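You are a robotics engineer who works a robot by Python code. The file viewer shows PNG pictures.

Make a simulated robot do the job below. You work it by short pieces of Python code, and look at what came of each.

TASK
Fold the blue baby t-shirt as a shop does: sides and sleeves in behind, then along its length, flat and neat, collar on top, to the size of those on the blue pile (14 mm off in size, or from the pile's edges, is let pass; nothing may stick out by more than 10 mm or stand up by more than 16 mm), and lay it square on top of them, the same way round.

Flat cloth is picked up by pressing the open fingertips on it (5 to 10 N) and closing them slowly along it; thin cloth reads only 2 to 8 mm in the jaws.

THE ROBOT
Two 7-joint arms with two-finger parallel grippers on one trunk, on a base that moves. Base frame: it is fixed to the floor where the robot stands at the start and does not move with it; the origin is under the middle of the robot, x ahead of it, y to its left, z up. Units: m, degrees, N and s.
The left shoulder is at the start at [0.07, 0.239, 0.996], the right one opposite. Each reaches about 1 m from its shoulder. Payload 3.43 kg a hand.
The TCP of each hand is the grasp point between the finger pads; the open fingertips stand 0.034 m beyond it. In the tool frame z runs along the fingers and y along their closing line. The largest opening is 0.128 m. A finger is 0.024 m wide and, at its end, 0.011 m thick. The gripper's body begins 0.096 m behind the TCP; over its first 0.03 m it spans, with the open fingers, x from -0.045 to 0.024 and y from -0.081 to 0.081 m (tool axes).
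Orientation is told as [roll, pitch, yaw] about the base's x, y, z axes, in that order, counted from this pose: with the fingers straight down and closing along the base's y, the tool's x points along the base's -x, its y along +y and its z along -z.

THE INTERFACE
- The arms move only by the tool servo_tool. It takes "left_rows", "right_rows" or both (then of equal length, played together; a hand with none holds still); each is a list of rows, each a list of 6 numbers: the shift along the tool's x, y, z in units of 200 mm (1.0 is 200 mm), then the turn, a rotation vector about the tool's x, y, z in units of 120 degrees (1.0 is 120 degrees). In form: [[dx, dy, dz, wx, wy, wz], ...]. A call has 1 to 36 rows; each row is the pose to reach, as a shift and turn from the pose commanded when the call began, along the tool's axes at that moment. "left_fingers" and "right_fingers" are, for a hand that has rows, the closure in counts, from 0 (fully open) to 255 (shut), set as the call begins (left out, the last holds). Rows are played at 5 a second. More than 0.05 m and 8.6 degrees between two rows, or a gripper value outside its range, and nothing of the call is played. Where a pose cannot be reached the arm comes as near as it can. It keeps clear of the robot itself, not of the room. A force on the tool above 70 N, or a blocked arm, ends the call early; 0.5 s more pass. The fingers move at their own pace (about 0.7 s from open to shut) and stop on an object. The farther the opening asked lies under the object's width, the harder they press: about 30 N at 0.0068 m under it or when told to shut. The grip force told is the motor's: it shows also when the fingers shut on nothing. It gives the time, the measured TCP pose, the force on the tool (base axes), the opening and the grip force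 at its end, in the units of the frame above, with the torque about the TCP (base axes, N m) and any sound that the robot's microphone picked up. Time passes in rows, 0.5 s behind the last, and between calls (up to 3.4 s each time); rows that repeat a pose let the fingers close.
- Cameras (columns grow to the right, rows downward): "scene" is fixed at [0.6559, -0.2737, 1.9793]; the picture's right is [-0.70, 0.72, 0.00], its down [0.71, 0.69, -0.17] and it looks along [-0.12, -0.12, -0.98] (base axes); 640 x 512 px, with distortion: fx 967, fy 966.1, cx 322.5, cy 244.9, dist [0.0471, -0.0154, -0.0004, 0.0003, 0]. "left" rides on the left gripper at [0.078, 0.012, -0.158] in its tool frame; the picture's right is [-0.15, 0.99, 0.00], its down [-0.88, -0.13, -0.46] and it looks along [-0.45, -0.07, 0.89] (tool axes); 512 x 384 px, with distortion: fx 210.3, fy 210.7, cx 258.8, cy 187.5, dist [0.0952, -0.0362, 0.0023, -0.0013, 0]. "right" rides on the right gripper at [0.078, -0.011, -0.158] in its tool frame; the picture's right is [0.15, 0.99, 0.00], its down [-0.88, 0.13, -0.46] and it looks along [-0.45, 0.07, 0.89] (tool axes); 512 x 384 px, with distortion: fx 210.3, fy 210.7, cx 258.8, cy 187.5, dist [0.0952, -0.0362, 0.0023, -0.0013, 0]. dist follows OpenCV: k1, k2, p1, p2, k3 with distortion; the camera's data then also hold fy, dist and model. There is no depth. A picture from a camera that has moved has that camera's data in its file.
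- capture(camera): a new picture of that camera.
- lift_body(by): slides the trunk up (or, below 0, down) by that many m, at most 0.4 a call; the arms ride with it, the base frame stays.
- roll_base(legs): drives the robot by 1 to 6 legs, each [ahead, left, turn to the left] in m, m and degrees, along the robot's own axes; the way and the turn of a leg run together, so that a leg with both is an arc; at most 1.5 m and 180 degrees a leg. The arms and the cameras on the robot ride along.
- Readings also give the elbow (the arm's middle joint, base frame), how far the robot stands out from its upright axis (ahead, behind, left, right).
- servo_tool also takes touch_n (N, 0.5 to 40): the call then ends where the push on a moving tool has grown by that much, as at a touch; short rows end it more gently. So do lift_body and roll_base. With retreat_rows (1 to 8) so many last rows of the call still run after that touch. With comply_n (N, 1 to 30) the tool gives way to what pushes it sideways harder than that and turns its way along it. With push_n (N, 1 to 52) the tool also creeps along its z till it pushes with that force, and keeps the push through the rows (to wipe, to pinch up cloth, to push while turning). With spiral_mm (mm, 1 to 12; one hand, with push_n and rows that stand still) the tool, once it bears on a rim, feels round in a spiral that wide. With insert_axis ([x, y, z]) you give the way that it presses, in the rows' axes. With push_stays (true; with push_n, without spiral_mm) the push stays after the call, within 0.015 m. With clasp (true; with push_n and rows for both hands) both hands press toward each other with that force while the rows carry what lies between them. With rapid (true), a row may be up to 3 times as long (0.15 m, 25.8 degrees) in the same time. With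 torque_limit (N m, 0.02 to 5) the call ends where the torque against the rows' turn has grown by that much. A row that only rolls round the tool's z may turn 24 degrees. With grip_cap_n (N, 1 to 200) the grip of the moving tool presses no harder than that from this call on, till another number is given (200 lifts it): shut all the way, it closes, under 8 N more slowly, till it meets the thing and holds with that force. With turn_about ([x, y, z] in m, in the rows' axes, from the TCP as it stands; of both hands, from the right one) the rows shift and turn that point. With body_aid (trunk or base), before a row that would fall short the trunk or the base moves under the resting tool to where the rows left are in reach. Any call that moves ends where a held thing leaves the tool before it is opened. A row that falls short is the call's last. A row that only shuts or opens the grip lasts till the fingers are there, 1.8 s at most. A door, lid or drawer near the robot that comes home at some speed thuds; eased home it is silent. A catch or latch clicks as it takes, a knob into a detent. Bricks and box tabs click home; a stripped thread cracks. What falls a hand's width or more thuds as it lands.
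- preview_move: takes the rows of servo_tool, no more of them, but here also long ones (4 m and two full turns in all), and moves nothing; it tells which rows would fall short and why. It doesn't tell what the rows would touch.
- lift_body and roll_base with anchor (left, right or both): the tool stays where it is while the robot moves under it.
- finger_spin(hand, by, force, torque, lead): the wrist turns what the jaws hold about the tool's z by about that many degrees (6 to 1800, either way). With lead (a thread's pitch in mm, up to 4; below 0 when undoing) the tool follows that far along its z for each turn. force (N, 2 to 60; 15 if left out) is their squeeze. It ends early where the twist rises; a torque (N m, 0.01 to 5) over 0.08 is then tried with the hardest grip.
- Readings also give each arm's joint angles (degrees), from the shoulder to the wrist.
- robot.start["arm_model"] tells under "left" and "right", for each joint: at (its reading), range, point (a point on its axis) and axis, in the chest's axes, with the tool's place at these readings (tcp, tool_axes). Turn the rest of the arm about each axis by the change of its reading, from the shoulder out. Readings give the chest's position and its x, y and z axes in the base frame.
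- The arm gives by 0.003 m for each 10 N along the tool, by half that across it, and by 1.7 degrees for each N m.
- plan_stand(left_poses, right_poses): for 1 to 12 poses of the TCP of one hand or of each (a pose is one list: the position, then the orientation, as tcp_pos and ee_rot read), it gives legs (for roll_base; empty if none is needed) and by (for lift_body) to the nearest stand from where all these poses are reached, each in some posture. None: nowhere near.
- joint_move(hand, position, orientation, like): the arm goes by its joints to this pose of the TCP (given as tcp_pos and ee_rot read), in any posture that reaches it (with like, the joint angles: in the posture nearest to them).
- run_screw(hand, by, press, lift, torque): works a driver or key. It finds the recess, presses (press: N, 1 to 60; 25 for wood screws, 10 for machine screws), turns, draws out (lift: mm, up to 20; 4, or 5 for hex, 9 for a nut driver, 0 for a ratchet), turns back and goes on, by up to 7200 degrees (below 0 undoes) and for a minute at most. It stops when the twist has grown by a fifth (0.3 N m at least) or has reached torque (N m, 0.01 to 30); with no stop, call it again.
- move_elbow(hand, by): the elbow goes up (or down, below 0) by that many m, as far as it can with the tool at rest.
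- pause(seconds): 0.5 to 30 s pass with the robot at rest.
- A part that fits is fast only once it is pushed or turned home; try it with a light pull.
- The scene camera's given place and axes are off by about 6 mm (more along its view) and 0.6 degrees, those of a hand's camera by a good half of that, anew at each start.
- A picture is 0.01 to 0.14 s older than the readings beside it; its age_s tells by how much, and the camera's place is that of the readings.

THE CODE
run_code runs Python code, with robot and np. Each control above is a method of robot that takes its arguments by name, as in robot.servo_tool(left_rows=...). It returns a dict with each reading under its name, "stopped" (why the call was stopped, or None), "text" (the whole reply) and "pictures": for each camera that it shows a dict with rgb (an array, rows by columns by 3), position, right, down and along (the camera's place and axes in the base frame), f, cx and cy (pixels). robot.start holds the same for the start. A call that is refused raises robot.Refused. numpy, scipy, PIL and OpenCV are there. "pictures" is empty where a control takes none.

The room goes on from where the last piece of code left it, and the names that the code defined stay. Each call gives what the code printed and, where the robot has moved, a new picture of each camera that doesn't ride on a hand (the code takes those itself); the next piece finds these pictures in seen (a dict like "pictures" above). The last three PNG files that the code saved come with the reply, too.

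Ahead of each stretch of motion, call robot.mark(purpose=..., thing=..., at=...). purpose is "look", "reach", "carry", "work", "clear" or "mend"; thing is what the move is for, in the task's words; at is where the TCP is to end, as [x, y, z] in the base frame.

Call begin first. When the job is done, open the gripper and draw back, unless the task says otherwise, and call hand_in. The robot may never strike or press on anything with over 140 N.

Request:
begin()

```text
The code runs in /workdir/runs/start0.
time: 0.0
left_tcp_pos: [0.6665, -0.0349, 0.9908]
left_ee_rot: [0.1, 0.1, 0.1]
left_ft_force: [0.0, 0.0, 0.0]
left_ft_torque: [0.0, 0.0, 0.0]
left_width: 0.1281
left_gripper_force: 0.0
left_joint angles: [115.0, 3.4, -97.2, 61.3, 114.5, -97.2, 57.9]
left_elbow: [0.461, 0.233, 1.174]
right_tcp_pos: [0.3648, -0.4713, 0.9935]
right_ee_rot: [0.1, 0.1, 0.1]
right_ft_force: [0.0, 0.0, 0.0]
right_ft_torque: [0.0, 0.0, 0.0]
right_width: 0.1281
right_gripper_force: 0.0
right_joint angles: [8.6, 110.5, 16.9, 121.2, -59.0, 99.8, -144.6]
right_elbow: [0.077, -0.637, 1.157]
trunk travel left (down, up): [-0.476, 0.464]
robot x, y, heading: [0.0006, -0.0001, -0.1]
stands out: [0.72, 0.3, 0.31, 0.72]
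chest position: [0.0033, -0.002, 0.9952]
chest axes: [[1.0, 0.0001, -0.0033], [-0.0001, 1.0, 0.002], [0.0033, -0.002, 1.0]]
at 0 s; pictures: scene
```

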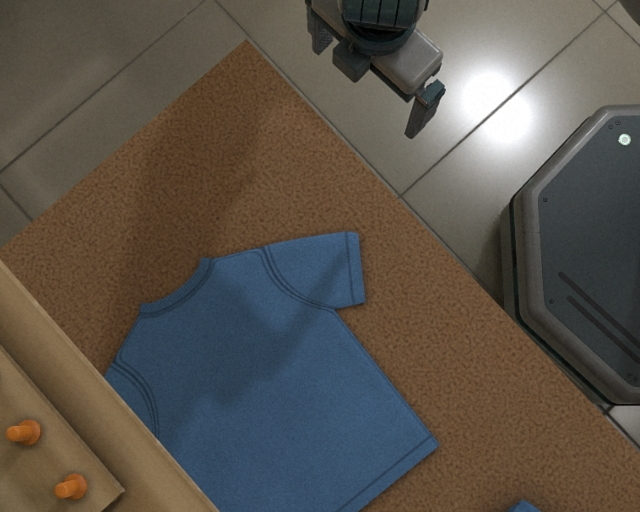

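```python
from PIL import Image
import json
print(robot.start.keys())
print(robot.start['text'])
print(robot.start['arm_model'])
P={}
for c in ['scene','left','right']:
    r=robot.capture(camera=c)
    p=r['pictures'][c]; P[c]=p
    print(c,{k:v for k,v in p.items() if k!='rgb'})
    Image.fromarray(p['rgb']).resize((p['rgb'].shape[1]*2,p['rgb'].shape[0]*2),Image.LANCZOS).save(f'{c}0.png')
```

```text
dict_keys(['stopped', 'text', 'time', 'left_tcp_pos', 'left_ee_rot', 'left_ft_force', 'left_ft_torque', 'left_width', 'left_gripper_force', 'left_joint angles', 'left_elbow', 'right_tcp_pos', 'right_ee_rot', 'right_ft_force', 'right_ft_torque', 'right_width', 'right_gripper_force', 'right_joint angles', 'right_elbow', 'trunk travel left (down, up)', 'robot x, y, heading', 'stands out', 'chest position', 'chest axes', 'pictures', 'arm_model'])
time: 0.0
left_tcp_pos: [0.6665, -0.0349, 0.9908]
left_ee_rot: [0.1, 0.1, 0.1]
left_ft_force: [0.0, 0.0, 0.0]
left_ft_torque: [0.0, 0.0, 0.0]
left_width: 0.1281
left_gripper_force: 0.0
left_joint angles: [115.0, 3.4, -97.2, 61.3, 114.5, -97.2, 57.9]
left_elbow: [0.461, 0.233, 1.174]
right_tcp_pos: [0.3648, -0.4713, 0.9935]
right_ee_rot: [0.1, 0.1, 0.1]
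right_ft_force: [0.0, 0.0, 0.0]
right_ft_torque: [0.0, 0.0, 0.0]
right_width: 0.1281
right_gripper_force: 0.0
right_joint angles: [8.6, 110.5, 16.9, 121.2, -59.0, 99.8, -144.6]
right_elbow: [0.077, -0.637, 1.157]
trunk travel left (down, up): [-0.476, 0.464]
robot x, y, heading: [0.0006, -0.0001, -0.1]
stands out: [0.72, 0.3, 0.31, 0.72]
chest position: [0.0033, -0.002, 0.9952]
chest axes: [[1.0, 0.0001, -0.0033], [-0.0001, 1.0, 0.002], [0.0033, -0.002, 1.0]]
{'left': {'at': [115.04, 3.43, -97.17, 61.32, 114.53, -97.15, 57.92], 'range': [[-66.0, 170.0], [-23.0, 147.0], [-147.0, 147.0], [2.0, 144.0], [-164.0, 164.0], [-115.0, 115.0], [-172.0, 172.0]], 'point': [[0.0667, 0.1653, 0.0002], [0.0667, 0.2415, 0.0001], [0.1827, 0.2493, 0.0548], [0.457, 0.2352, 0.1795], [0.538, 0.162, 0.207], [0.6586, -0.0303, 0.2365], [0.6589, -0.0304, 0.1815]], 'axis': [[0.0, -1.0, 0.002], [-0.4263, 0.0019, 0.9046], [-0.903, -0.0607, -0.4254], [0.4162, 0.1228, -0.901], [-0.5272, 0.8399, -0.1291], [-0.8467, -0.532, -0.0029], [-0.0049, 0.0024, 1.0]], 'slides': [False, False, False, False, False, False, False], 'tcp': [0.6598, -0.0308, 0.0005], 'tool_axes': [[-1.0, -0.0011, -0.0049], [-0.0011, 1.0, -0.0024], [0.0049, -0.0024, -1.0]]}, 'right': {'at': [8.58, 110.53, 16.86, 121.22, -58.96, 99.83, -144.59], 'range': [[-66.0, 170.0], [-23.0, 147.0], [-147.0, 147.0], [2.0, 144.0], [-164.0, 164.0], [-115.0, 115.0], [-172.0, 172.0]], 'point': [[0.0667, -0.1613, 0.0009], [0.0667, -0.2374, 0.0011], [0.0598, -0.3577, 0.0459], [0.0733, -0.635, 0.1639], [0.1734, -0.5976, 0.1993], [0.3568, -0.4665, 0.239], [0.3571, -0.4667, 0.184]], 'axis': [[0.0, -1.0, 0.002], [-0.9883, -0.0003, -0.1524], [-0.0535, -0.9358, 0.3485], [-0.4233, 0.3373, 0.8409], [0.8011, 0.5728, 0.1736], [-0.5808, 0.814, -0.0057], [0.0057, -0.0029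, -1.0]], 'slides': [False, False, False, False, False, False, False], 'tcp': [0.3581, -0.4672, 0.003], 'tool_axes': [[-1.0, -0.0017, -0.0057], [-0.0017, 1.0, -0.0029], [0.0057, -0.0029, -1.0]]}}
scene {'position': array([ 0.6559, -0.2737,  1.9793]), 'right': array([-0.6963,  0.7177,  0.    ]), 'down': array([ 0.7069,  0.6858, -0.1731]), 'along': array([-0.1242, -0.1205, -0.9849]), 'f': 967.0, 'cx': 322.5, 'cy': 244.9, 'fy': 966.1, 'dist': array([ 0.0471, -0.0154, -0.0004,  0.0003,  0.    ]), 'model': 'radial', 'age_s': 0.09}
left {'position': array([ 0.5896, -0.0235,  1.1488]), 'right': array([0.1457, 0.9893, 0.0012]), 'down': array([ 0.8823, -0.1305,  0.4524]), 'along': array([ 0.4476, -0.0648, -0.8918]), 'f': 210.3, 'cx': 258.8, 'cy': 187.5, 'fy': 210.7, 'dist': array([ 0.0952, -0.0362,  0.0023, -0.0013,  0.    ]), 'model': 'radial', 'age_s': 0.08}
right {'position': array([ 0.2878, -0.4844,  1.1521]), 'right': array([-0.1478,  0.989 ,  0.0018]), 'down': array([0.8815, 0.131 , 0.4536]), 'along': array([ 0.4483,  0.0687, -0.8912]), 'f': 210.3, 'cx': 258.8, 'cy': 187.5, 'fy': 210.7, 'dist': array([ 0.0952, -0.0362,  0.0023, -0.0013,  0.    ]), 'model': 'radial', 'age_s': 0.074}
at 0 s; pictures: scene0.png, left0.png, right0.png
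```

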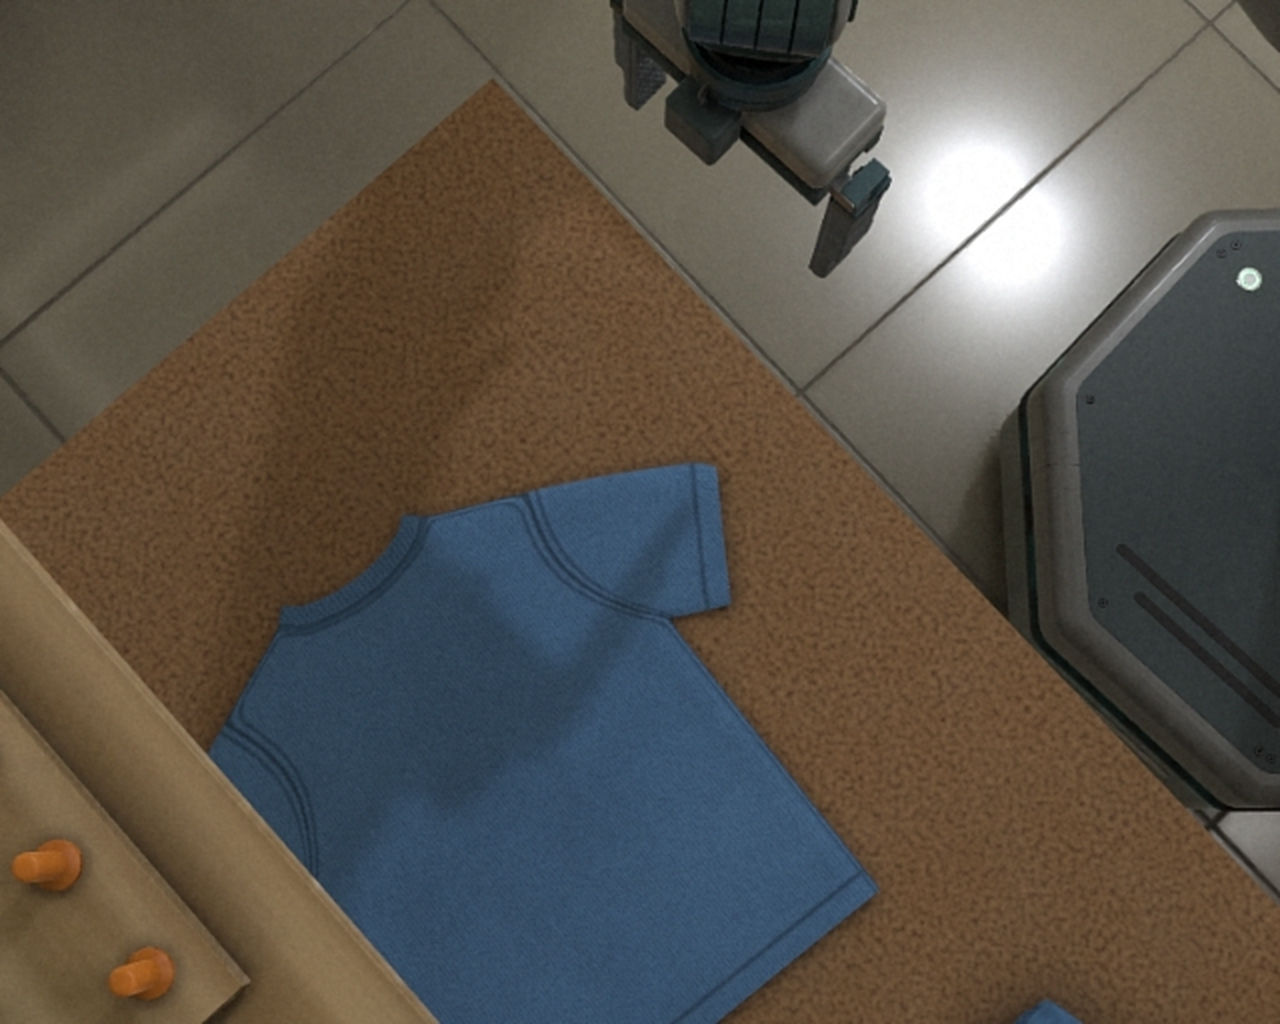

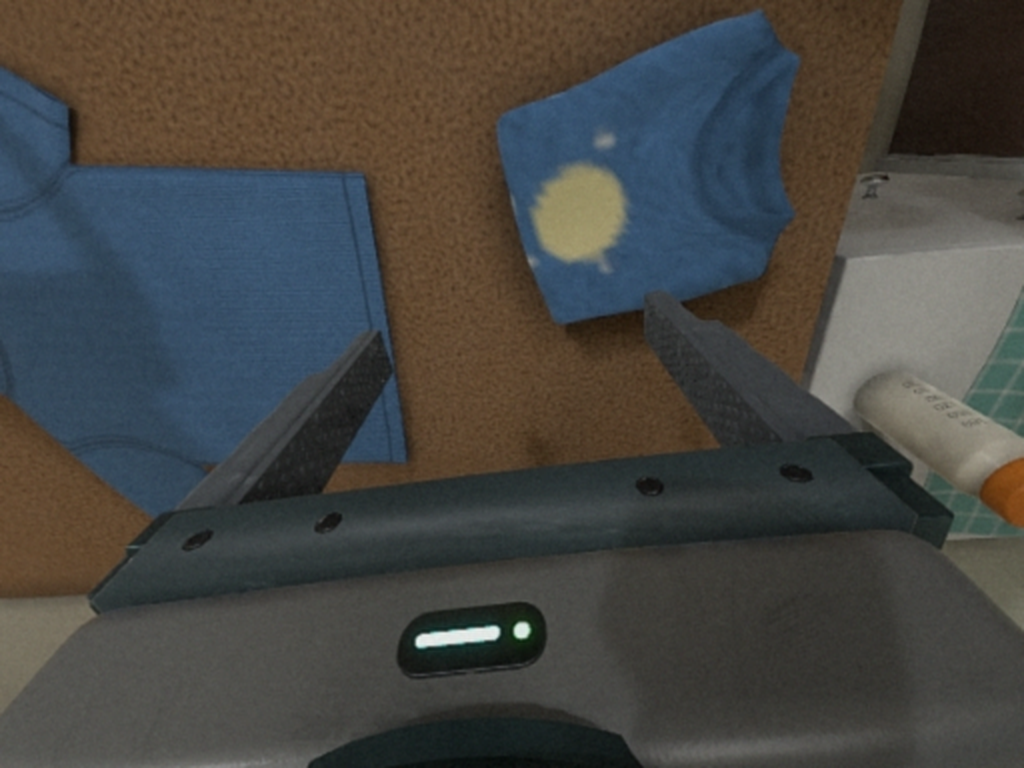

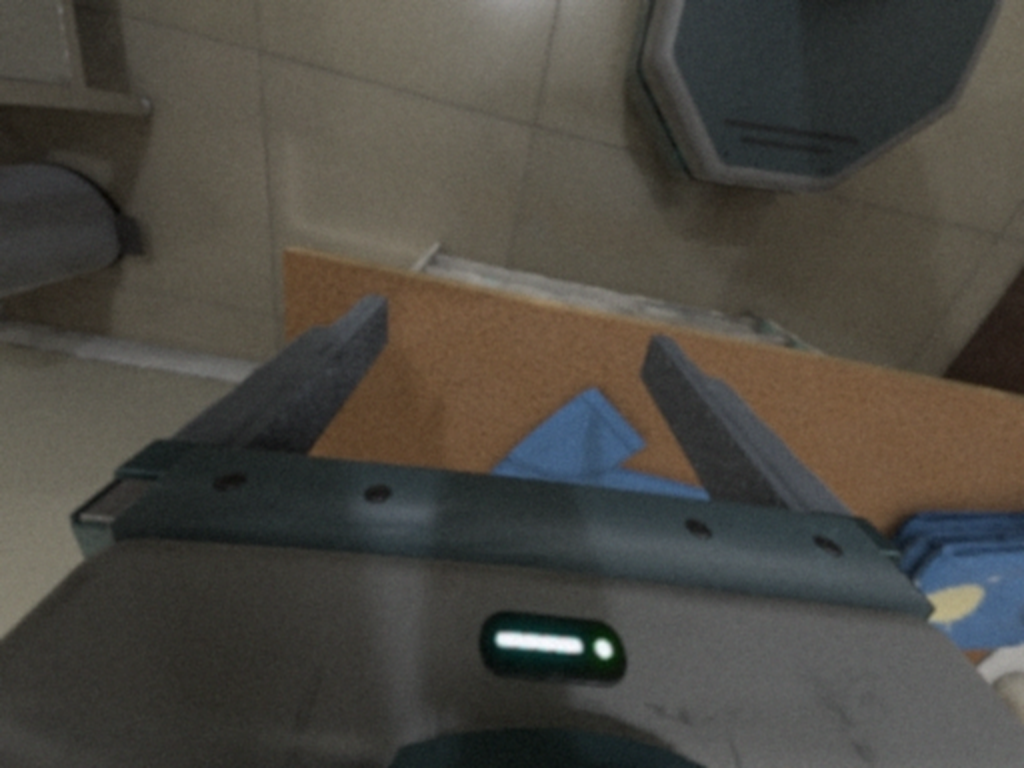

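```python
import cv2
from scipy.spatial.transform import Rotation as Rot
def Kof(p): return np.array([[p['f'],0,p['cx']],[0,p.get('fy',p['f']),p['cy']],[0,0,1.]])
def Rof(p):
    R=np.array([p['right'],p['down'],p['along']],float)
    u,s,vt=np.linalg.svd(R); return u@vt
def ray(p,uv):
    n=cv2.undistortPoints(np.array([[uv]],float),Kof(p),np.array(p['dist'],float))[0,0]
    d=Rof(p).T@np.array([n[0],n[1],1.]); return np.array(p['position'],float),d/np.linalg.norm(d)
def onz(p,uv,z):
    o,d=ray(p,uv); return o+d*(z-o[2])/d[2]
def proj(p,X):
    X=np.atleast_2d(np.array(X,float)); Xc=(X-p['position'])@Rof(p).T
    uv,_=cv2.projectPoints(Xc,np.zeros(3),np.zeros(3),Kof(p),np.array(p['dist'],float)); return uv[:,0]
def tri(obs):
    A=np.zeros((3,3));b=np.zeros(3);rs=[]
    for p,uv in obs:
        o,d=ray(p,uv);M=np.eye(3)-np.outer(d,d);A+=M;b+=M@o;rs.append((o,M))
    X=np.linalg.solve(A,b);return X,[float(np.linalg.norm(M@(X-o))) for o,M in rs]
S,L,R_=P['scene'],P['left'],P['right']
print('hem',tri([(S,(438.5,444.5)),(L,(182,87))]))
print('pit',tri([(S,(336,309)),(L,(36,82))]))
print('sl1',tri([(S,(365,302)),(L,(35,53))]),tri([(S,(365,302)),(R_,(322,223))]))
print('sl0',tri([(S,(358,232)),(R_,(297,194))]))
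print('tablecorner',tri([(S,(247,40)),(R_,(142,125))]))
print('pile',tri([(S,(523,500)),(L,(249,58))]))
def crop(p,x0,y0,x1,y1,k,name):
    im=Image.fromarray(p['rgb']).crop((x0,y0,x1,y1)).resize(((x1-x0)*k,(y1-y0)*k),Image.BICUBIC); im.save(name)
crop(L,230,0,420,180,6,'a.png')
crop(R_,420,230,512,350,8,'b.png')
```

```text
hem (array([ 0.58351481, -0.14681037,  0.76669239]), [0.0010850212833867499, 0.0010850212833868986])
pit (array([ 0.55121141, -0.35189827,  0.78067325]), [2.158146952456746e-05, 2.1581469524665623e-05])
sl1 (array([ 0.51815595, -0.33194159,  0.78006908]), [0.0015151972909031265, 0.0015151972909029608]) (array([ 0.52079026, -0.32700138,  0.81088184]), [0.004309346502213564, 0.0043093465022133225])
sl0 (array([ 0.46414476, -0.39164888,  0.81279294]), [0.00545496164039082, 0.005454961640390827])
tablecorner (array([ 0.38324152, -0.66946591,  0.79040353]), [0.007210289622876973, 0.007210289622876771])
pile (array([ 0.56159348, -0.03319425,  0.78651753]), [0.0007231689762458744, 0.0007231689762457675])
at 0 s; pictures: a.png, b.png
```

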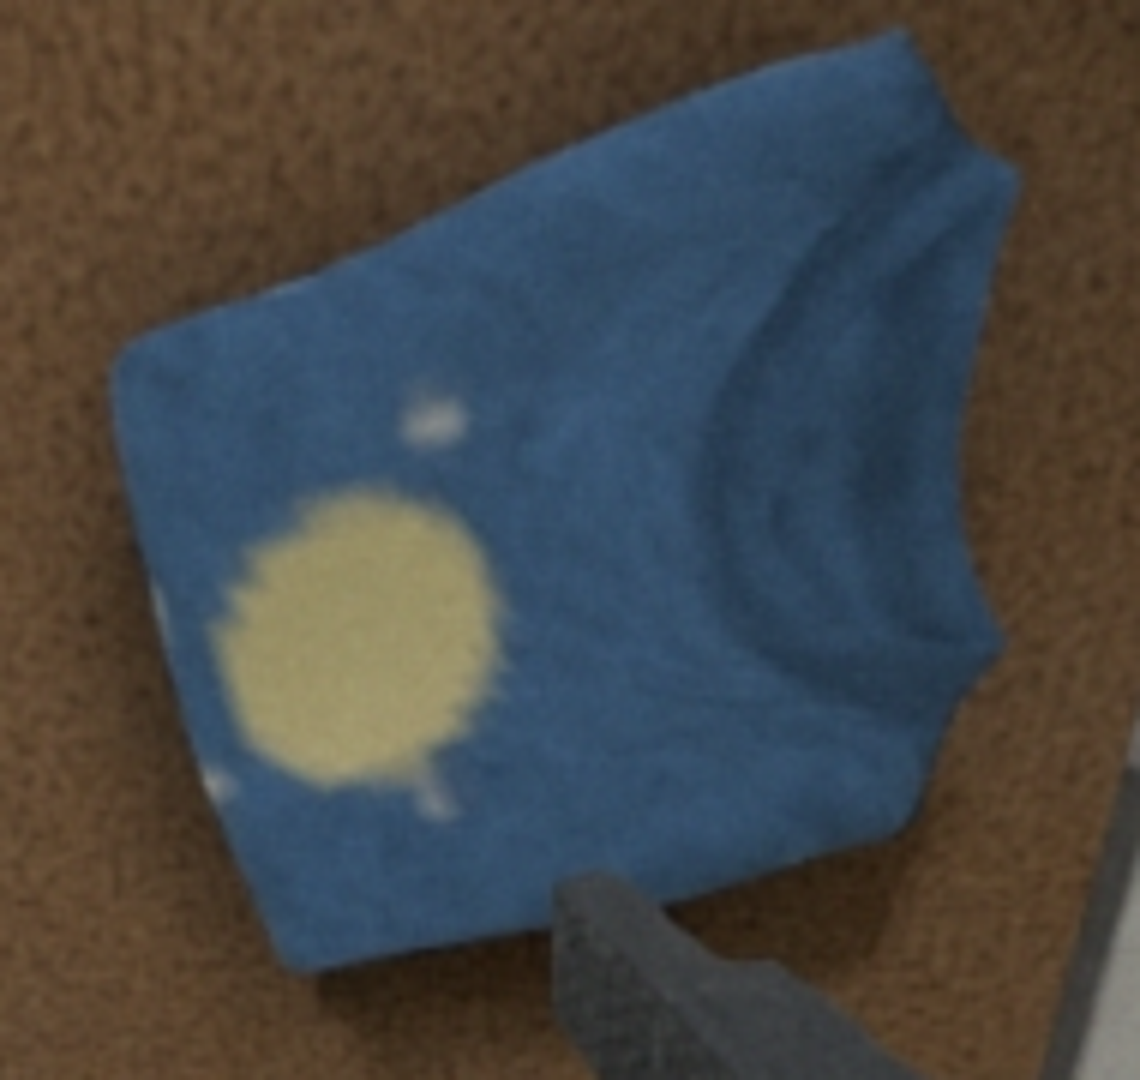

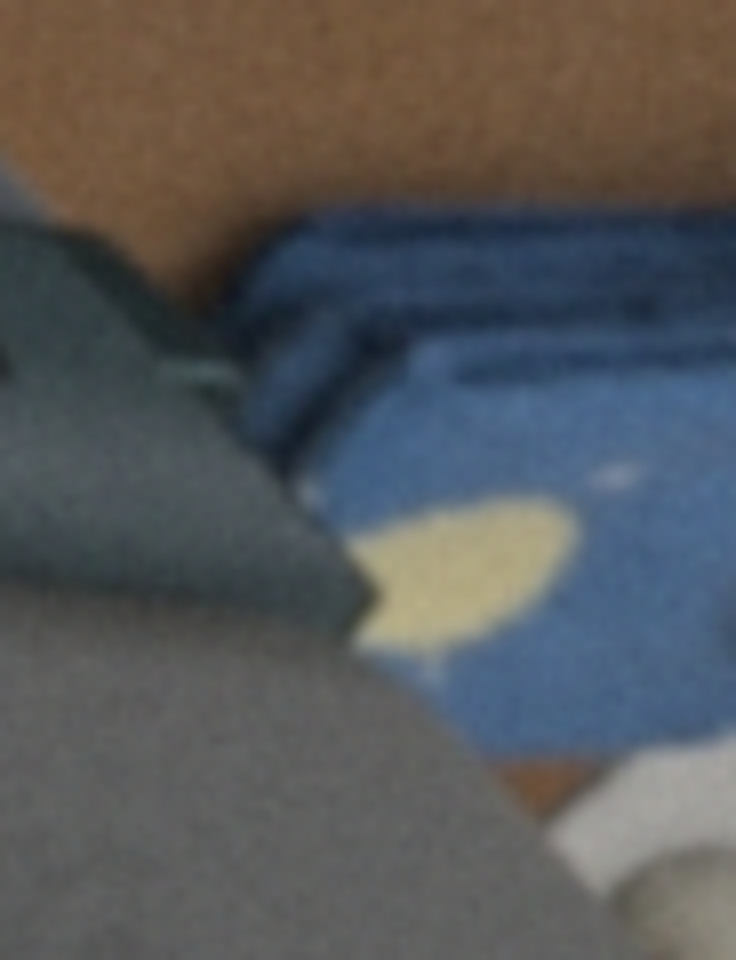

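```python
from PIL import ImageDraw
def topview(p,z,x0=0.35,x1=1.0,y0=-0.7,y1=0.3,res=0.001,grid=0.05,name=None,marks=()):
    # up = +x, left = +y
    xs=np.arange(x1,x0,-res); ys=np.arange(y1,y0,-res)
    Xg,Yg=np.meshgrid(xs,ys,indexing='ij')
    W=np.stack([Xg,Yg,np.full_like(Xg,z)],-1).reshape(-1,3)
    Xc=(W-p['position'])@Rof(p).T
    a=Xc[:,0]/Xc[:,2];b=Xc[:,1]/Xc[:,2];r2=a*a+b*b
    k1,k2,p1,p2,k3=p['dist'];f=1+k1*r2+k2*r2*r2
    u=(a*f+2*p1*a*b+p2*(r2+2*a*a))*p['f']+p['cx'];v=(b*f+p1*(r2+2*b*b)+2*p2*a*b)*p['fy']+p['cy']
    bad=(Xc[:,2]<=0)|(r2>2.6);u[bad]=-10;v[bad]=-10
    im=cv2.remap(p['rgb'],u.reshape(Xg.shape).astype('f4'),v.reshape(Xg.shape).astype('f4'),cv2.INTER_CUBIC)
    if name:
        I=Image.fromarray(im).copy();d=ImageDraw.Draw(I,'RGBA')
        if grid:
            for x in np.arange(np.ceil(x0/grid)*grid,x1,grid):
                d.line([(0,(x1-x)/res),(I.width,(x1-x)/res)],fill=(255,255,255,60));d.text((2,(x1-x)/res),f'{x:.2f}',fill=(255,255,0))
            for y in np.arange(np.ceil(y0/grid)*grid,y1,grid):
                d.line([((y1-y)/res,0),((y1-y)/res,I.height)],fill=(255,255,255,60));d.text(((y1-y)/res+1,2),f'{y:.2f}',fill=(255,255,0))
        for m in marks:
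            pts=[((y1-q[1])/res,(x1-q[0])/res) for q in m]
            if len(pts)>1:d.line(pts,fill=(255,0,0,255))
            else:d.ellipse([pts[0][0]-3,pts[0][1]-3,pts[0][0]+3,pts[0][1]+3],outline=(255,0,0,255))
        I.save(name)
    return im
topview(S,0.775,name='a.png',res=0.0008);topview(L,0.775,name='b.png',res=0.0008);topview(R_,0.775,name='c.png',res=0.0008);
```

```text
at 0 s; pictures: a.png, b.png, c.png
```

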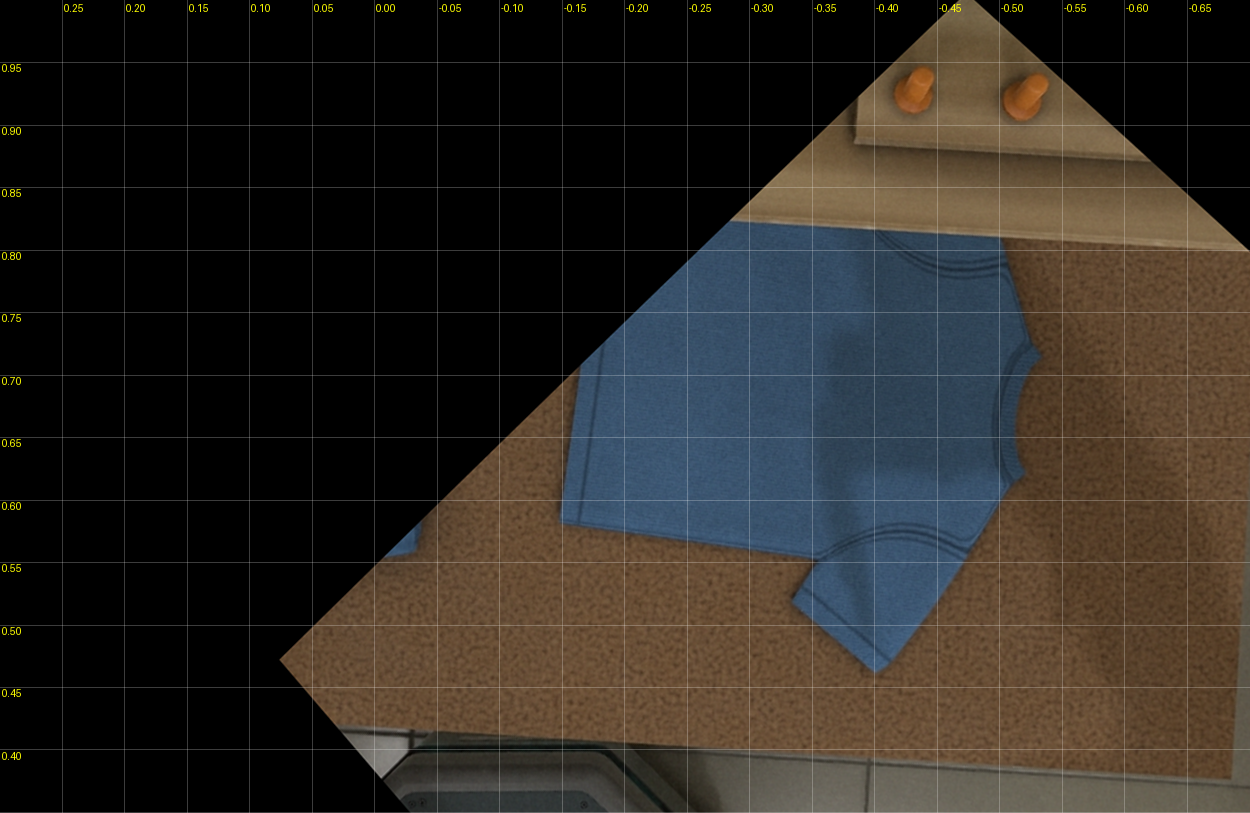

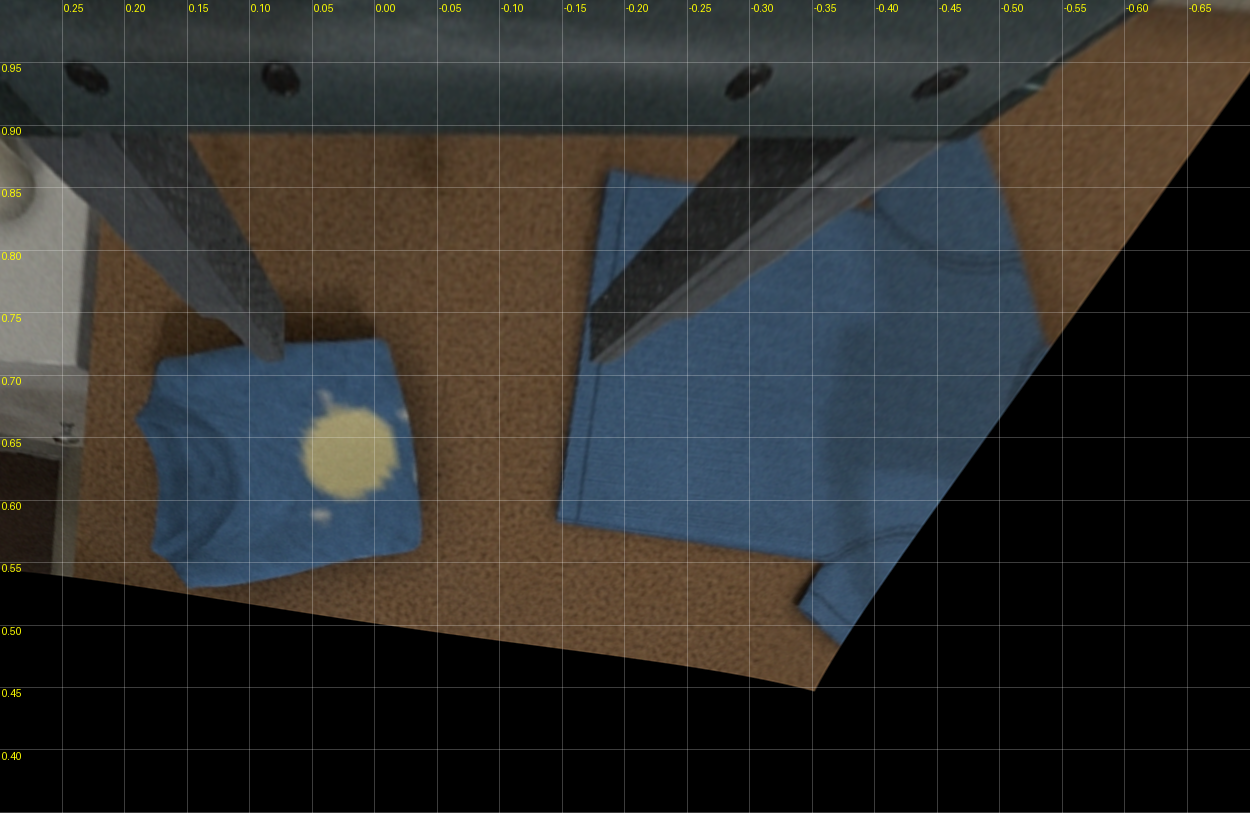

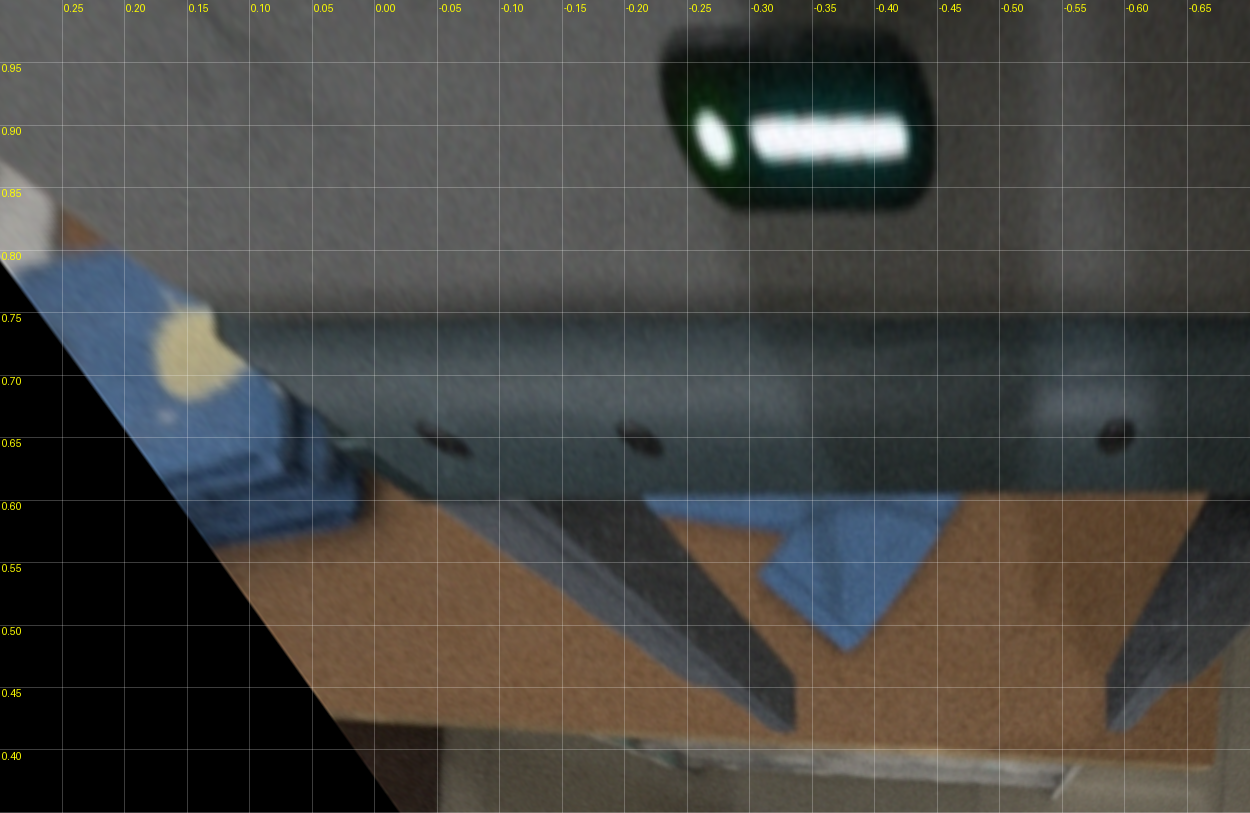

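```python
import time
AM=robot.start['arm_model']
R0=np.diag([-1.,1,-1])
def rpy2R(r): return Rot.from_euler('xyz',r,degrees=True).as_matrix()@R0
def R2rpy(R): return Rot.from_matrix(R@R0.T).as_euler('xyz',degrees=True)
def fk(h,q):
    m=AM[h];R=np.eye(3);t=np.zeros(3);pts=[]
    for i in range(7):
        p=np.array(m['point'][i]);a=np.array(m['axis'][i]);a=a/np.linalg.norm(a)
        pts.append(R@p+t)
        Ri=Rot.from_rotvec(a*np.radians(q[i]-m['at'][i])).as_matrix()
        t=t+R@(p-Ri@p);R=R@Ri
    return R@np.array(m['tcp'])+t,R@np.array(m['tool_axes']).T,np.array(pts)
for h in ['left','right']:
    m=AM[h];pt=np.array(m['point']);print(h,np.linalg.norm(pt[3]-pt[1]),np.linalg.norm(pt[5]-pt[3]),np.linalg.norm(np.array(m['tcp'])-pt[5]))
def pose(p,r): return list(map(float,p))+list(map(float,r))
# rough poses of the job
Lp=[pose([0.57,-0.18,0.84],[0,-35,-8]),pose([0.71,-0.2,0.83],[0,25,-8]),pose([0.83,-0.215,0.82],[0,-10,-8]),pose([0.63,0.13,0.9],[0,0,10])]
Rp=[pose([0.48,-0.39,0.84],[0,-35,-8]),pose([0.75,-0.42,0.83],[0,20,-8]),pose([0.89,-0.44,0.82],[0,-15,-8]),pose([0.65,-0.02,0.9],[0,0,10])]
r=robot.plan_stand(left_poses=Lp,right_poses=Rp);print(r['text'])
print(rpy2R([0,-35,0]))
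im=P['scene']['rgb'].astype(float)
Image.fromarray(np.clip((im-20)*1.9,0,255).astype('u1')).resize((1280,1024),Image.BICUBIC).save('a.png')
im=P['right']['rgb'].astype(float)
Image.fromarray(np.clip((im-10)*1.9,0,255).astype('u1')).resize((1280,960),Image.BICUBIC).save('b.png')
```

```text
left 0.429602304463093 0.3382037995055644 0.23600358048131387
right 0.42968960890391567 0.33823735748731243 0.23600461859887403
legs: [[0.225, -0.3, 0.0]]
by: 0.3
[[-0.81915204  0.          0.57357644]
 [ 0.          1.          0.        ]
 [-0.57357644  0.         -0.81915204]]
at 0 s; pictures: scene, a.png, b.png
```

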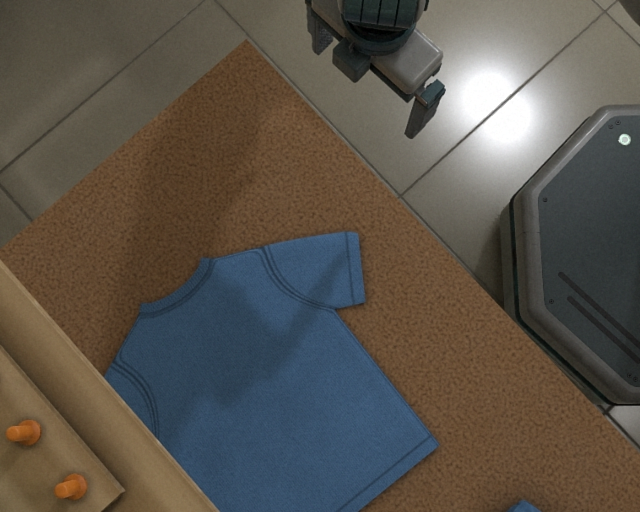

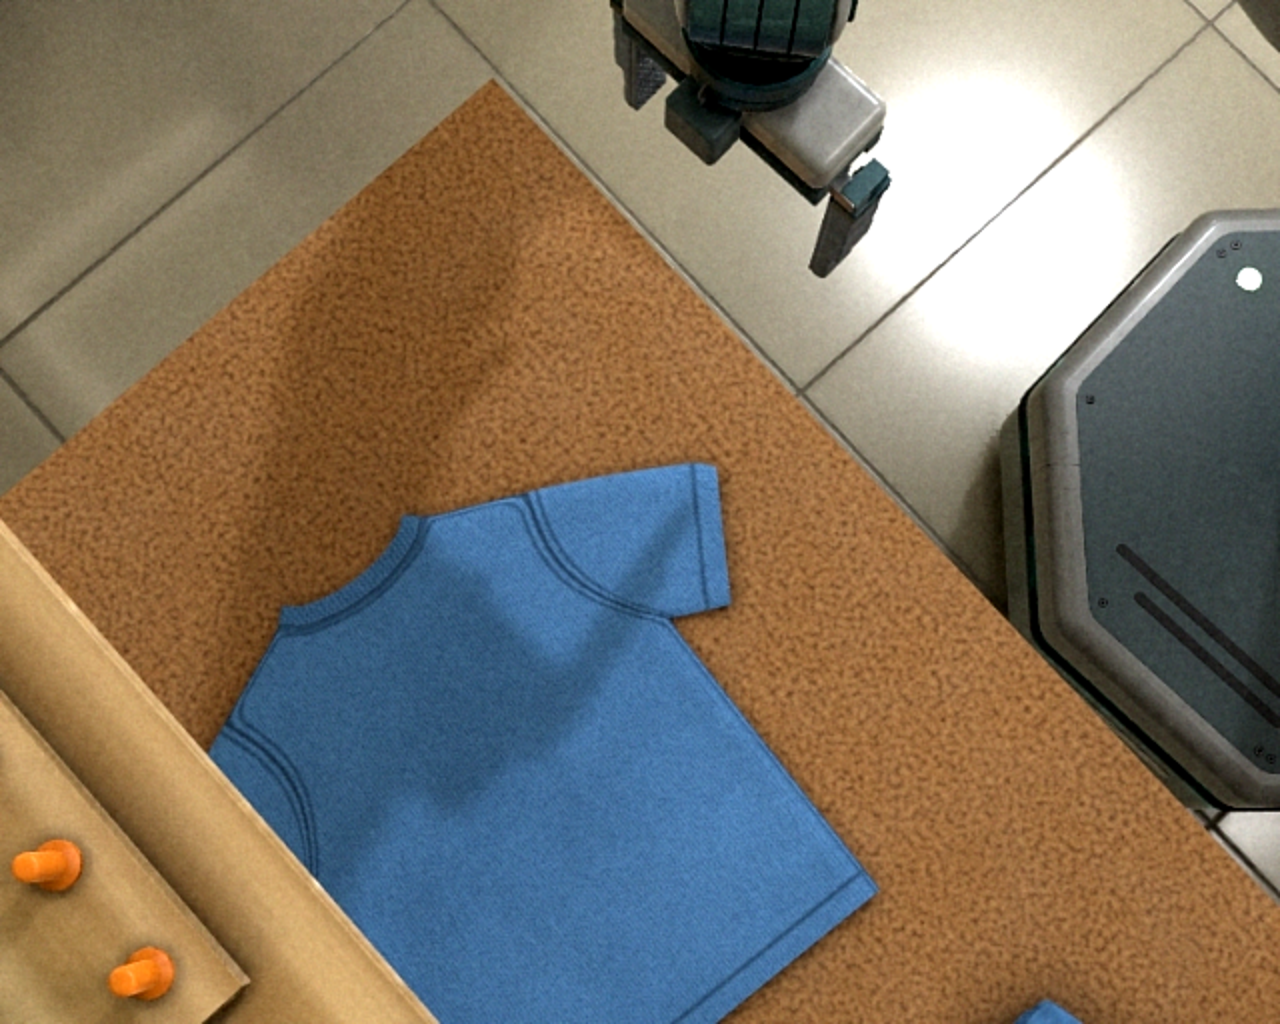

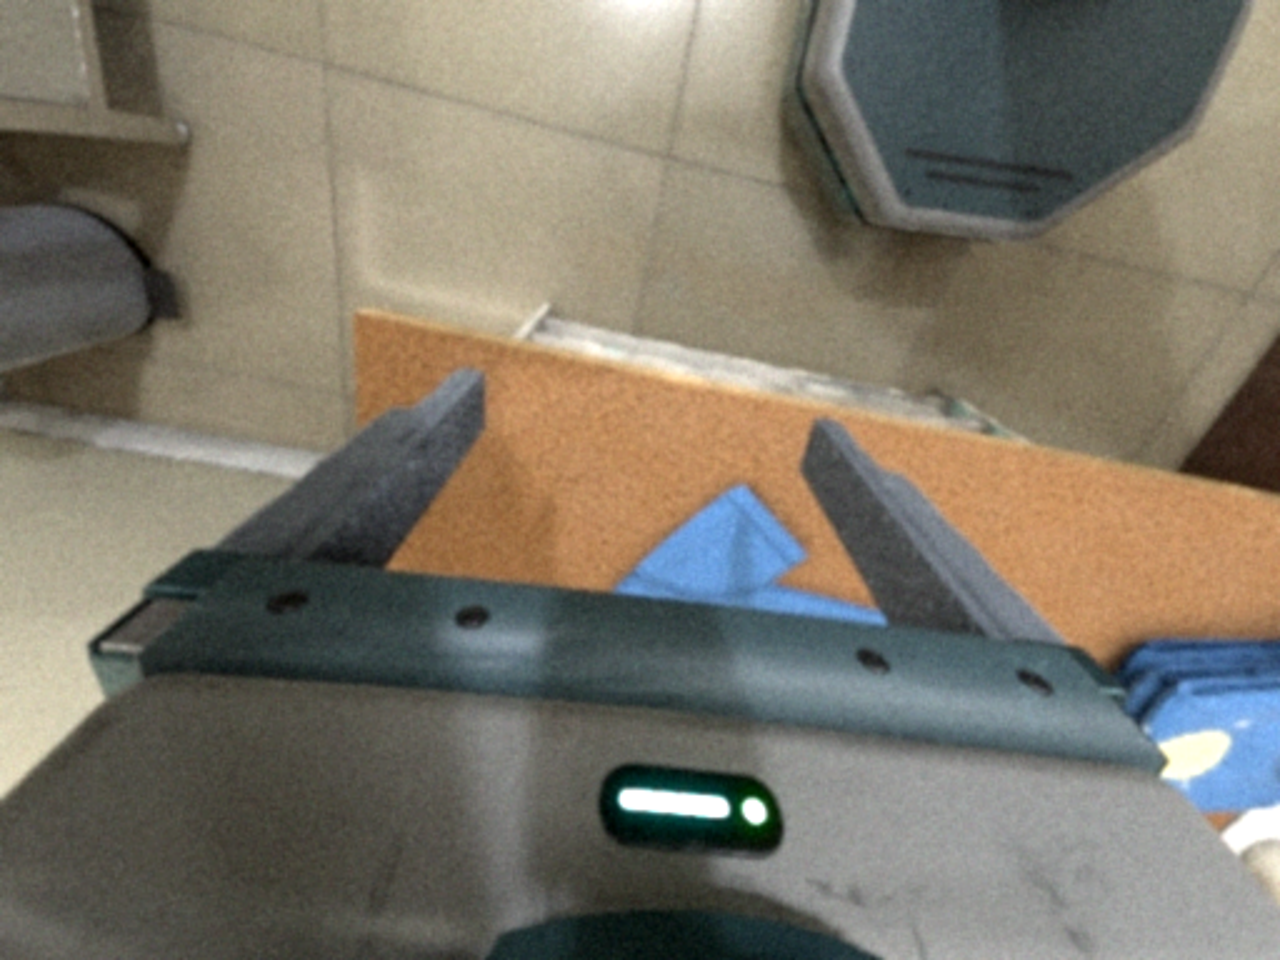

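```python
from scipy.optimize import least_squares
def ik(h,p,R,chest,seeds,w=0.002):
    m=AM[h];lo,hi=np.array(m['range']).T;best=None
    pc=np.array(p)-np.array(chest)
    mid=(lo+hi)/2
    for q0 in seeds:
        def f(q):
            t,Rq,_=fk(h,q)
            return np.r_[(t-pc)*10,Rot.from_matrix(Rq@R.T).as_rotvec(),w*((q-mid)/((hi-lo)/2))**3]
        s=least_squares(f,np.clip(q0,lo+4.1,hi-4.1),bounds=(lo+4,hi-4),x_scale=50,max_nfev=40)
        e=np.linalg.norm(s.fun[:6])
        if best is None or e<best[0]:best=(e,s.x)
        if e<1e-3:break
    return best
def tipP(tip,rpy):
    R=rpy2R(rpy);return np.array(tip)-R[:,2]*0.034,R
tests={'left':[([0.585,-0.18,0.78],[0,-35,-8]),([0.71,-0.2,0.80],[0,20,-8]),([0.84,-0.215,0.78],[0,-12,-8]),([0.72,-0.2,0.80],[0,-55,-8]),([0.63,0.14,0.86],[0,0,10])],
'right':[([0.48,-0.39,0.78],[0,-35,-8]),([0.74,-0.42,0.80],[0,15,-8]),([0.89,-0.44,0.78],[0,-15,-8]),([0.62,-0.41,0.80],[0,-55,-8]),([0.65,-0.01,0.86],[0,0,10])]}
t0=time.time()
for st in [(0.05,-0.25,1.0),(0.05,-0.25,1.1),(0.05,-0.25,1.18),(0.05,-0.32,1.1)]:
    print(st)
    for h in tests:
        q=np.array(AM[h]['at'])
        for tip,rp in tests[h]:
            p,R=tipP(tip,rp);e,qq=ik(h,p,R,st,[q,np.array(AM[h]['at'])])
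            _,_,pts=fk(h,qq);print('  ',h,tip,rp[1],'err %.3f'%e,qq.round(0),(pts[3]+st).round(2))
            q=qq
print(time.time()-t0)
```

```text
(0.05, -0.25, 1.0)
   left [0.585, -0.18, 0.78] -35 err 0.000 [ 102.   28. -104.  137.   57.  -85.  106.] [0.5  0.16 1.08]
   left [0.71, -0.2, 0.8] 20 err 0.000 [  99.    6. -103.   52.  117. -103.   38.] [0.54 0.   1.06]
   left [0.84, -0.215, 0.78] -12 err 0.000 [ 98.   9. -99.  60.  93. -78.  42.] [0.54 0.03 1.05]
   left [0.72, -0.2, 0.8] -55 err 0.000 [ 104.   25. -115.  125.   33.  -77.  109.] [0.51 0.14 1.08]
   left [0.63, 0.14, 0.86] 0 err 0.000 [ 119.   56. -112.   99.  106.  -90.   50.] [0.35 0.33 1.12]
   right [0.48, -0.39, 0.78] -35 err 0.487 [-62. 143.  66. 140. -91.  68. -73.] [ 0.44 -0.72  1.16]
   right [0.74, -0.42, 0.8] 15 err 0.583 [ -62.  143.   54.   93.  -58.   52. -129.] [ 0.44 -0.72  1.15]
   right [0.89, -0.44, 0.78] -15 err 0.836 [ -62.  143.   44.   93.  -90.   22. -116.] [ 0.44 -0.73  1.15]
   right [0.62, -0.41, 0.8] -55 err 0.301 [ -62.  143.   55.  140. -132.   71.  -62.] [ 0.44 -0.72  1.15]
   right [0.65, -0.01, 0.86] 0 err 2.423 [-62. 143.  65. 123. -99.  12. -90.] [ 0.44 -0.72  1.16]
(0.05, -0.25, 1.1)
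   left [0.585, -0.18, 0.78] -35 err 0.000 [  88.   27. -108.  135.   41.  -87.  106.] [0.51 0.16 1.08]
   left [0.71, -0.2, 0.8] 20 err 0.000 [  90.    6. -101.   53.  109.  -98.   38.] [0.55 0.   1.1 ]
   left [0.84, -0.215, 0.78] -12 err 0.000 [ 88.   9. -96.  59.  83. -75.  44.] [0.54 0.03 1.08]
   left [0.72, -0.2, 0.8] -55 err 0.000 [  87.   25. -112.  121.   19.  -80.  106.] [0.52 0.15 1.07]
   left [0.63, 0.14, 0.86] 0 err 0.000 [ 106.   58. -109.  102.   97.  -84.   52.] [0.36 0.34 1.16]
   right [0.48, -0.39, 0.78] -35 err 0.335 [  84.   21. -103.  140. -116.  111.  -49.] [ 0.52 -0.61  1.05]
   right [0.74, -0.42, 0.8] 15 err 0.000 [  81.   21.  -77.   60.  -91.  104. -132.] [ 0.52 -0.61  1.04]
   right [0.89, -0.44, 0.78] -15 err 0.000 [  86.   20.  -94.   55. -101.   74. -134.] [ 0.53 -0.6   1.07]
   right [0.62, -0.41, 0.8] -55 err 0.000 [  94.   27. -126.  139. -159.  101.  -50.] [ 0.51 -0.66  1.11]
   right [0.65, -0.01, 0.86] 0 err 0.000 [  96.  -19.  -96.   52.  -81.   87. -119.] [ 0.51 -0.32  1.14]
(0.05, -0.25, 1.18)
   left [0.585, -0.18, 0.78] -35 err 0.000 [  78.   27. -111.  130.   30.  -85.  105.] [0.5  0.16 1.09]
   left [0.71, -0.2, 0.8] 20 err 0.000 [ 82.   5. -98.  48. 102. -95.  36.] [ 0.54 -0.01  1.12]
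   left [0.84, -0.215, 0.78] -12 err 0.000 [ 80.   8. -93.  55.  76. -71.  42.] [0.54 0.02 1.1 ]
   left [0.72, -0.2, 0.8] -55 err 0.000 [  76.   25. -112.  115.    9.  -78.  104.] [0.5  0.15 1.08]
   left [0.63, 0.14, 0.86] 0 err 0.000 [  95.   59. -105.  102.   90.  -79.   53.] [0.37 0.34 1.19]
   right [0.48, -0.39, 0.78] -35 err 0.187 [  73.   23. -113.  140. -141.  111.  -50.] [ 0.5  -0.63  1.05]
   right [0.74, -0.42, 0.8] 15 err 0.000 [  76.   20.  -81.   57.  -92.   97. -135.] [ 0.52 -0.6   1.09]
   right [0.89, -0.44, 0.78] -15 err 0.000 [  80.   18.  -93.   51. -104.   68. -135.] [ 0.53 -0.59  1.11]
   right [0.62, -0.41, 0.8] -55 err 0.037 [  94.   16. -143.  132. -160.   95.  -33.] [ 0.54 -0.58  1.19]
   right [0.65, -0.01, 0.86] 0 err 0.000 [  86.  -19.  -93.   52.  -92.   86. -119.] [ 0.51 -0.32  1.15]
(0.05, -0.32, 1.1)
   left [0.585, -0.18, 0.78] -35 err 0.000 [  88.   39. -109.  139.   39.  -83.  100.] [0.47 0.17 1.08]
   left [0.71, -0.2, 0.8] 20 err 0.000 [  92.   14. -103.   59.  109.  -97.   36.] [ 0.54 -0.    1.11]
   left [0.84, -0.215, 0.78] -12 err 0.000 [ 89.  17. -97.  65.  84. -73.  41.] [0.54 0.02 1.09]
   left [0.72, -0.2, 0.8] -55 err 0.000 [  81.   38. -105.  125.   16.  -77.   96.] [0.47 0.16 1.04]
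   left [0.63, 0.14, 0.86] 0 err 0.000 [ 103.   64. -104.   97.   95.  -87.   42.] [0.33 0.29 1.14]
   right [0.48, -0.39, 0.78] -35 err 0.843 [ -62.  143.   41.  140. -121.   29.  -67.] [ 0.44 -0.8   1.25]
   right [0.74, -0.42, 0.8] 15 err 1.082 [ -62.  143.   42.  106.  -69.   21. -117.] [ 0.44 -0.8   1.25]
   right [0.89, -0.44, 0.78] -15 err 1.569 [ -62.  143.   38.  101. -110.   11.  -94.] [ 0.44 -0.8   1.25]
   right [0.62, -0.41, 0.8] -55 err 0.810 [ -62.  143.   38.  136. -158.   38.  -50.] [ 0.44 -0.8   1.25]
   right [0.65, -0.01, 0.86] 0 err 3.317 [ -62.  143.   59.  126. -118.    9.  -73.] [ 0.44 -0.79  1.26]
2.2849581241607666
at 0 s; pictures: none, as the robot has not moved
```

```python
from scipy.spatial.transform import Slerp
ST=dict(robot.start);CMD={};LOG=[];PICS=[]
def meas(h,r=None):
    r=r or ST;return np.array(r[h+'_tcp_pos'],float),rpy2R(r[h+'_ee_rot'])
def sync():
    for h in ['left','right']:CMD[h]=meas(h)
sync()
def rows_of(h,poses):
    p0,Rc=CMD[h]
    return [list(map(float,np.r_[Rc.T@(p-p0)/0.2,Rot.from_matrix(Rc.T@R).as_rotvec(degrees=True)/120])) for p,R in poses]
def ease(n):
    t=np.arange(1,n+1)/n;return 0.5*t+0.5*(3*t*t-2*t**3)
def line(a,b,n,e=True):
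    sl=Slerp([0,1],Rot.from_matrix([a[1],b[1]]));ts=ease(n) if e else np.arange(1,n+1)/n
    return [(a[0]+(b[0]-a[0])*t,sl(min(t,1)).as_matrix()) for t in ts]
def brief(r):
    print('t',r.get('time'),'stopped',r.get('stopped'))
    for h in ['left','right']:
        print(' ',h,r[h+'_tcp_pos'],r[h+'_ee_rot'],'F',r[h+'_ft_force'],'w',r[h+'_width'],'g',r[h+'_gripper_force'],'q',r[h+'_joint angles'],'el',r[h+'_elbow'])
    extra=[l for l in r['text'].split('\n') if not any(l.startswith(k) for k in ['time','left_','right_','trunk','robot x','stands','chest'])]
    print('  chest',r['chest position'],extra)
def upd(r):
    global ST;ST=r;LOG.append(r)
def servo(left=None,right=None,lf=None,rf=None,quiet=False,**kw):
    a={}
    if left is not None:a['left_rows']=rows_of('left',left)
    if right is not None:a['right_rows']=rows_of('right',right)
    if lf is not None:a['left_fingers']=int(lf)
    if rf is not None:a['right_fingers']=int(rf)
    r=robot.servo_tool(**a,**kw);upd(r)
    for h,ps in (('left',left),('right',right)):
        if ps is None:continue
        m=meas(h)
        CMD[h]=m if (r['stopped'] or 'push_n' in kw or np.linalg.norm(m[0]-ps[-1][0])>0.006) else ps[-1]
    if not quiet:brief(r)
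    return r
def preview(left=None,right=None):
    a={}
    if left is not None:a['left_rows']=rows_of('left',left)
    if right is not None:a['right_rows']=rows_of('right',right)
    r=robot.preview_move(**a);print(r['text']);return r
def cnt(w): return int(round(255*(1-w/0.128)))
def cap(c,name=None,k=2,gain=1.4):
    p=robot.capture(camera=c)['pictures'][c];p['cam']=c
    if c!='scene':p['tool']=meas(c);p['w']=ST[c+'_width']
    PICS.append(p)
    if name:Image.fromarray(np.clip(p['rgb']*gain,0,255).astype('u1')).resize((p['rgb'].shape[1]*k,p['rgb'].shape[0]*k),Image.BICUBIC).save(name)
    return p
for c in P:
    P[c]['cam']=c
    if c!='scene':P[c]['tool']=meas(c);P[c]['w']=0.128
    PICS.append(P[c])
tg=(np.array([0.58,0.03,1.04]),rpy2R([0,-75,0]))
tr=line(CMD['left'],tg,12)
r=preview(left=tr)
```

```text
every row is in reach
at 0 s; pictures: scene
```

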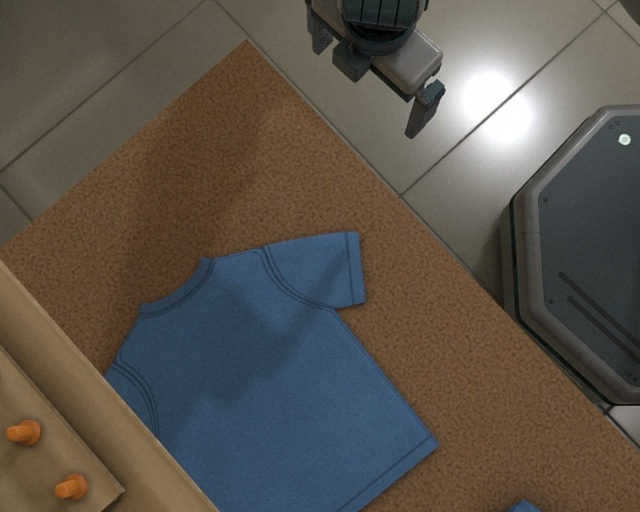

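```python
robot.mark(purpose='look',thing='headroom under the shelf over the t-shirt',at=[0.58,0.03,1.04])
servo(left=tr)
L1=cap('left','a.png')
```

```text
t 3.9 stopped None
  left [0.5785, 0.0312, 1.0407] [-0.3, -75.2, 0.2] F [2.7, -0.3, -4.1] w 0.1281 g 0.0 q [132.5, 15.3, -111.7, 135.2, 46.7, -93.2, 125.0] el [0.388, 0.324, 1.271]
  right [0.3648, -0.4711, 0.9933] [0.1, 0.1, 0.1] F [0.2, 0.0, -0.2] w 0.1281 g 0.1 q [8.4, 110.6, 16.9, 121.0, -58.9, 99.8, -144.7] el [0.078, -0.637, 1.157]
  chest [0.0026, -0.0017, 0.9946] ["left joints allow a turn about the tool's z of: [330.0, -70.0]"]
at 4 s; pictures: scene, a.png
```

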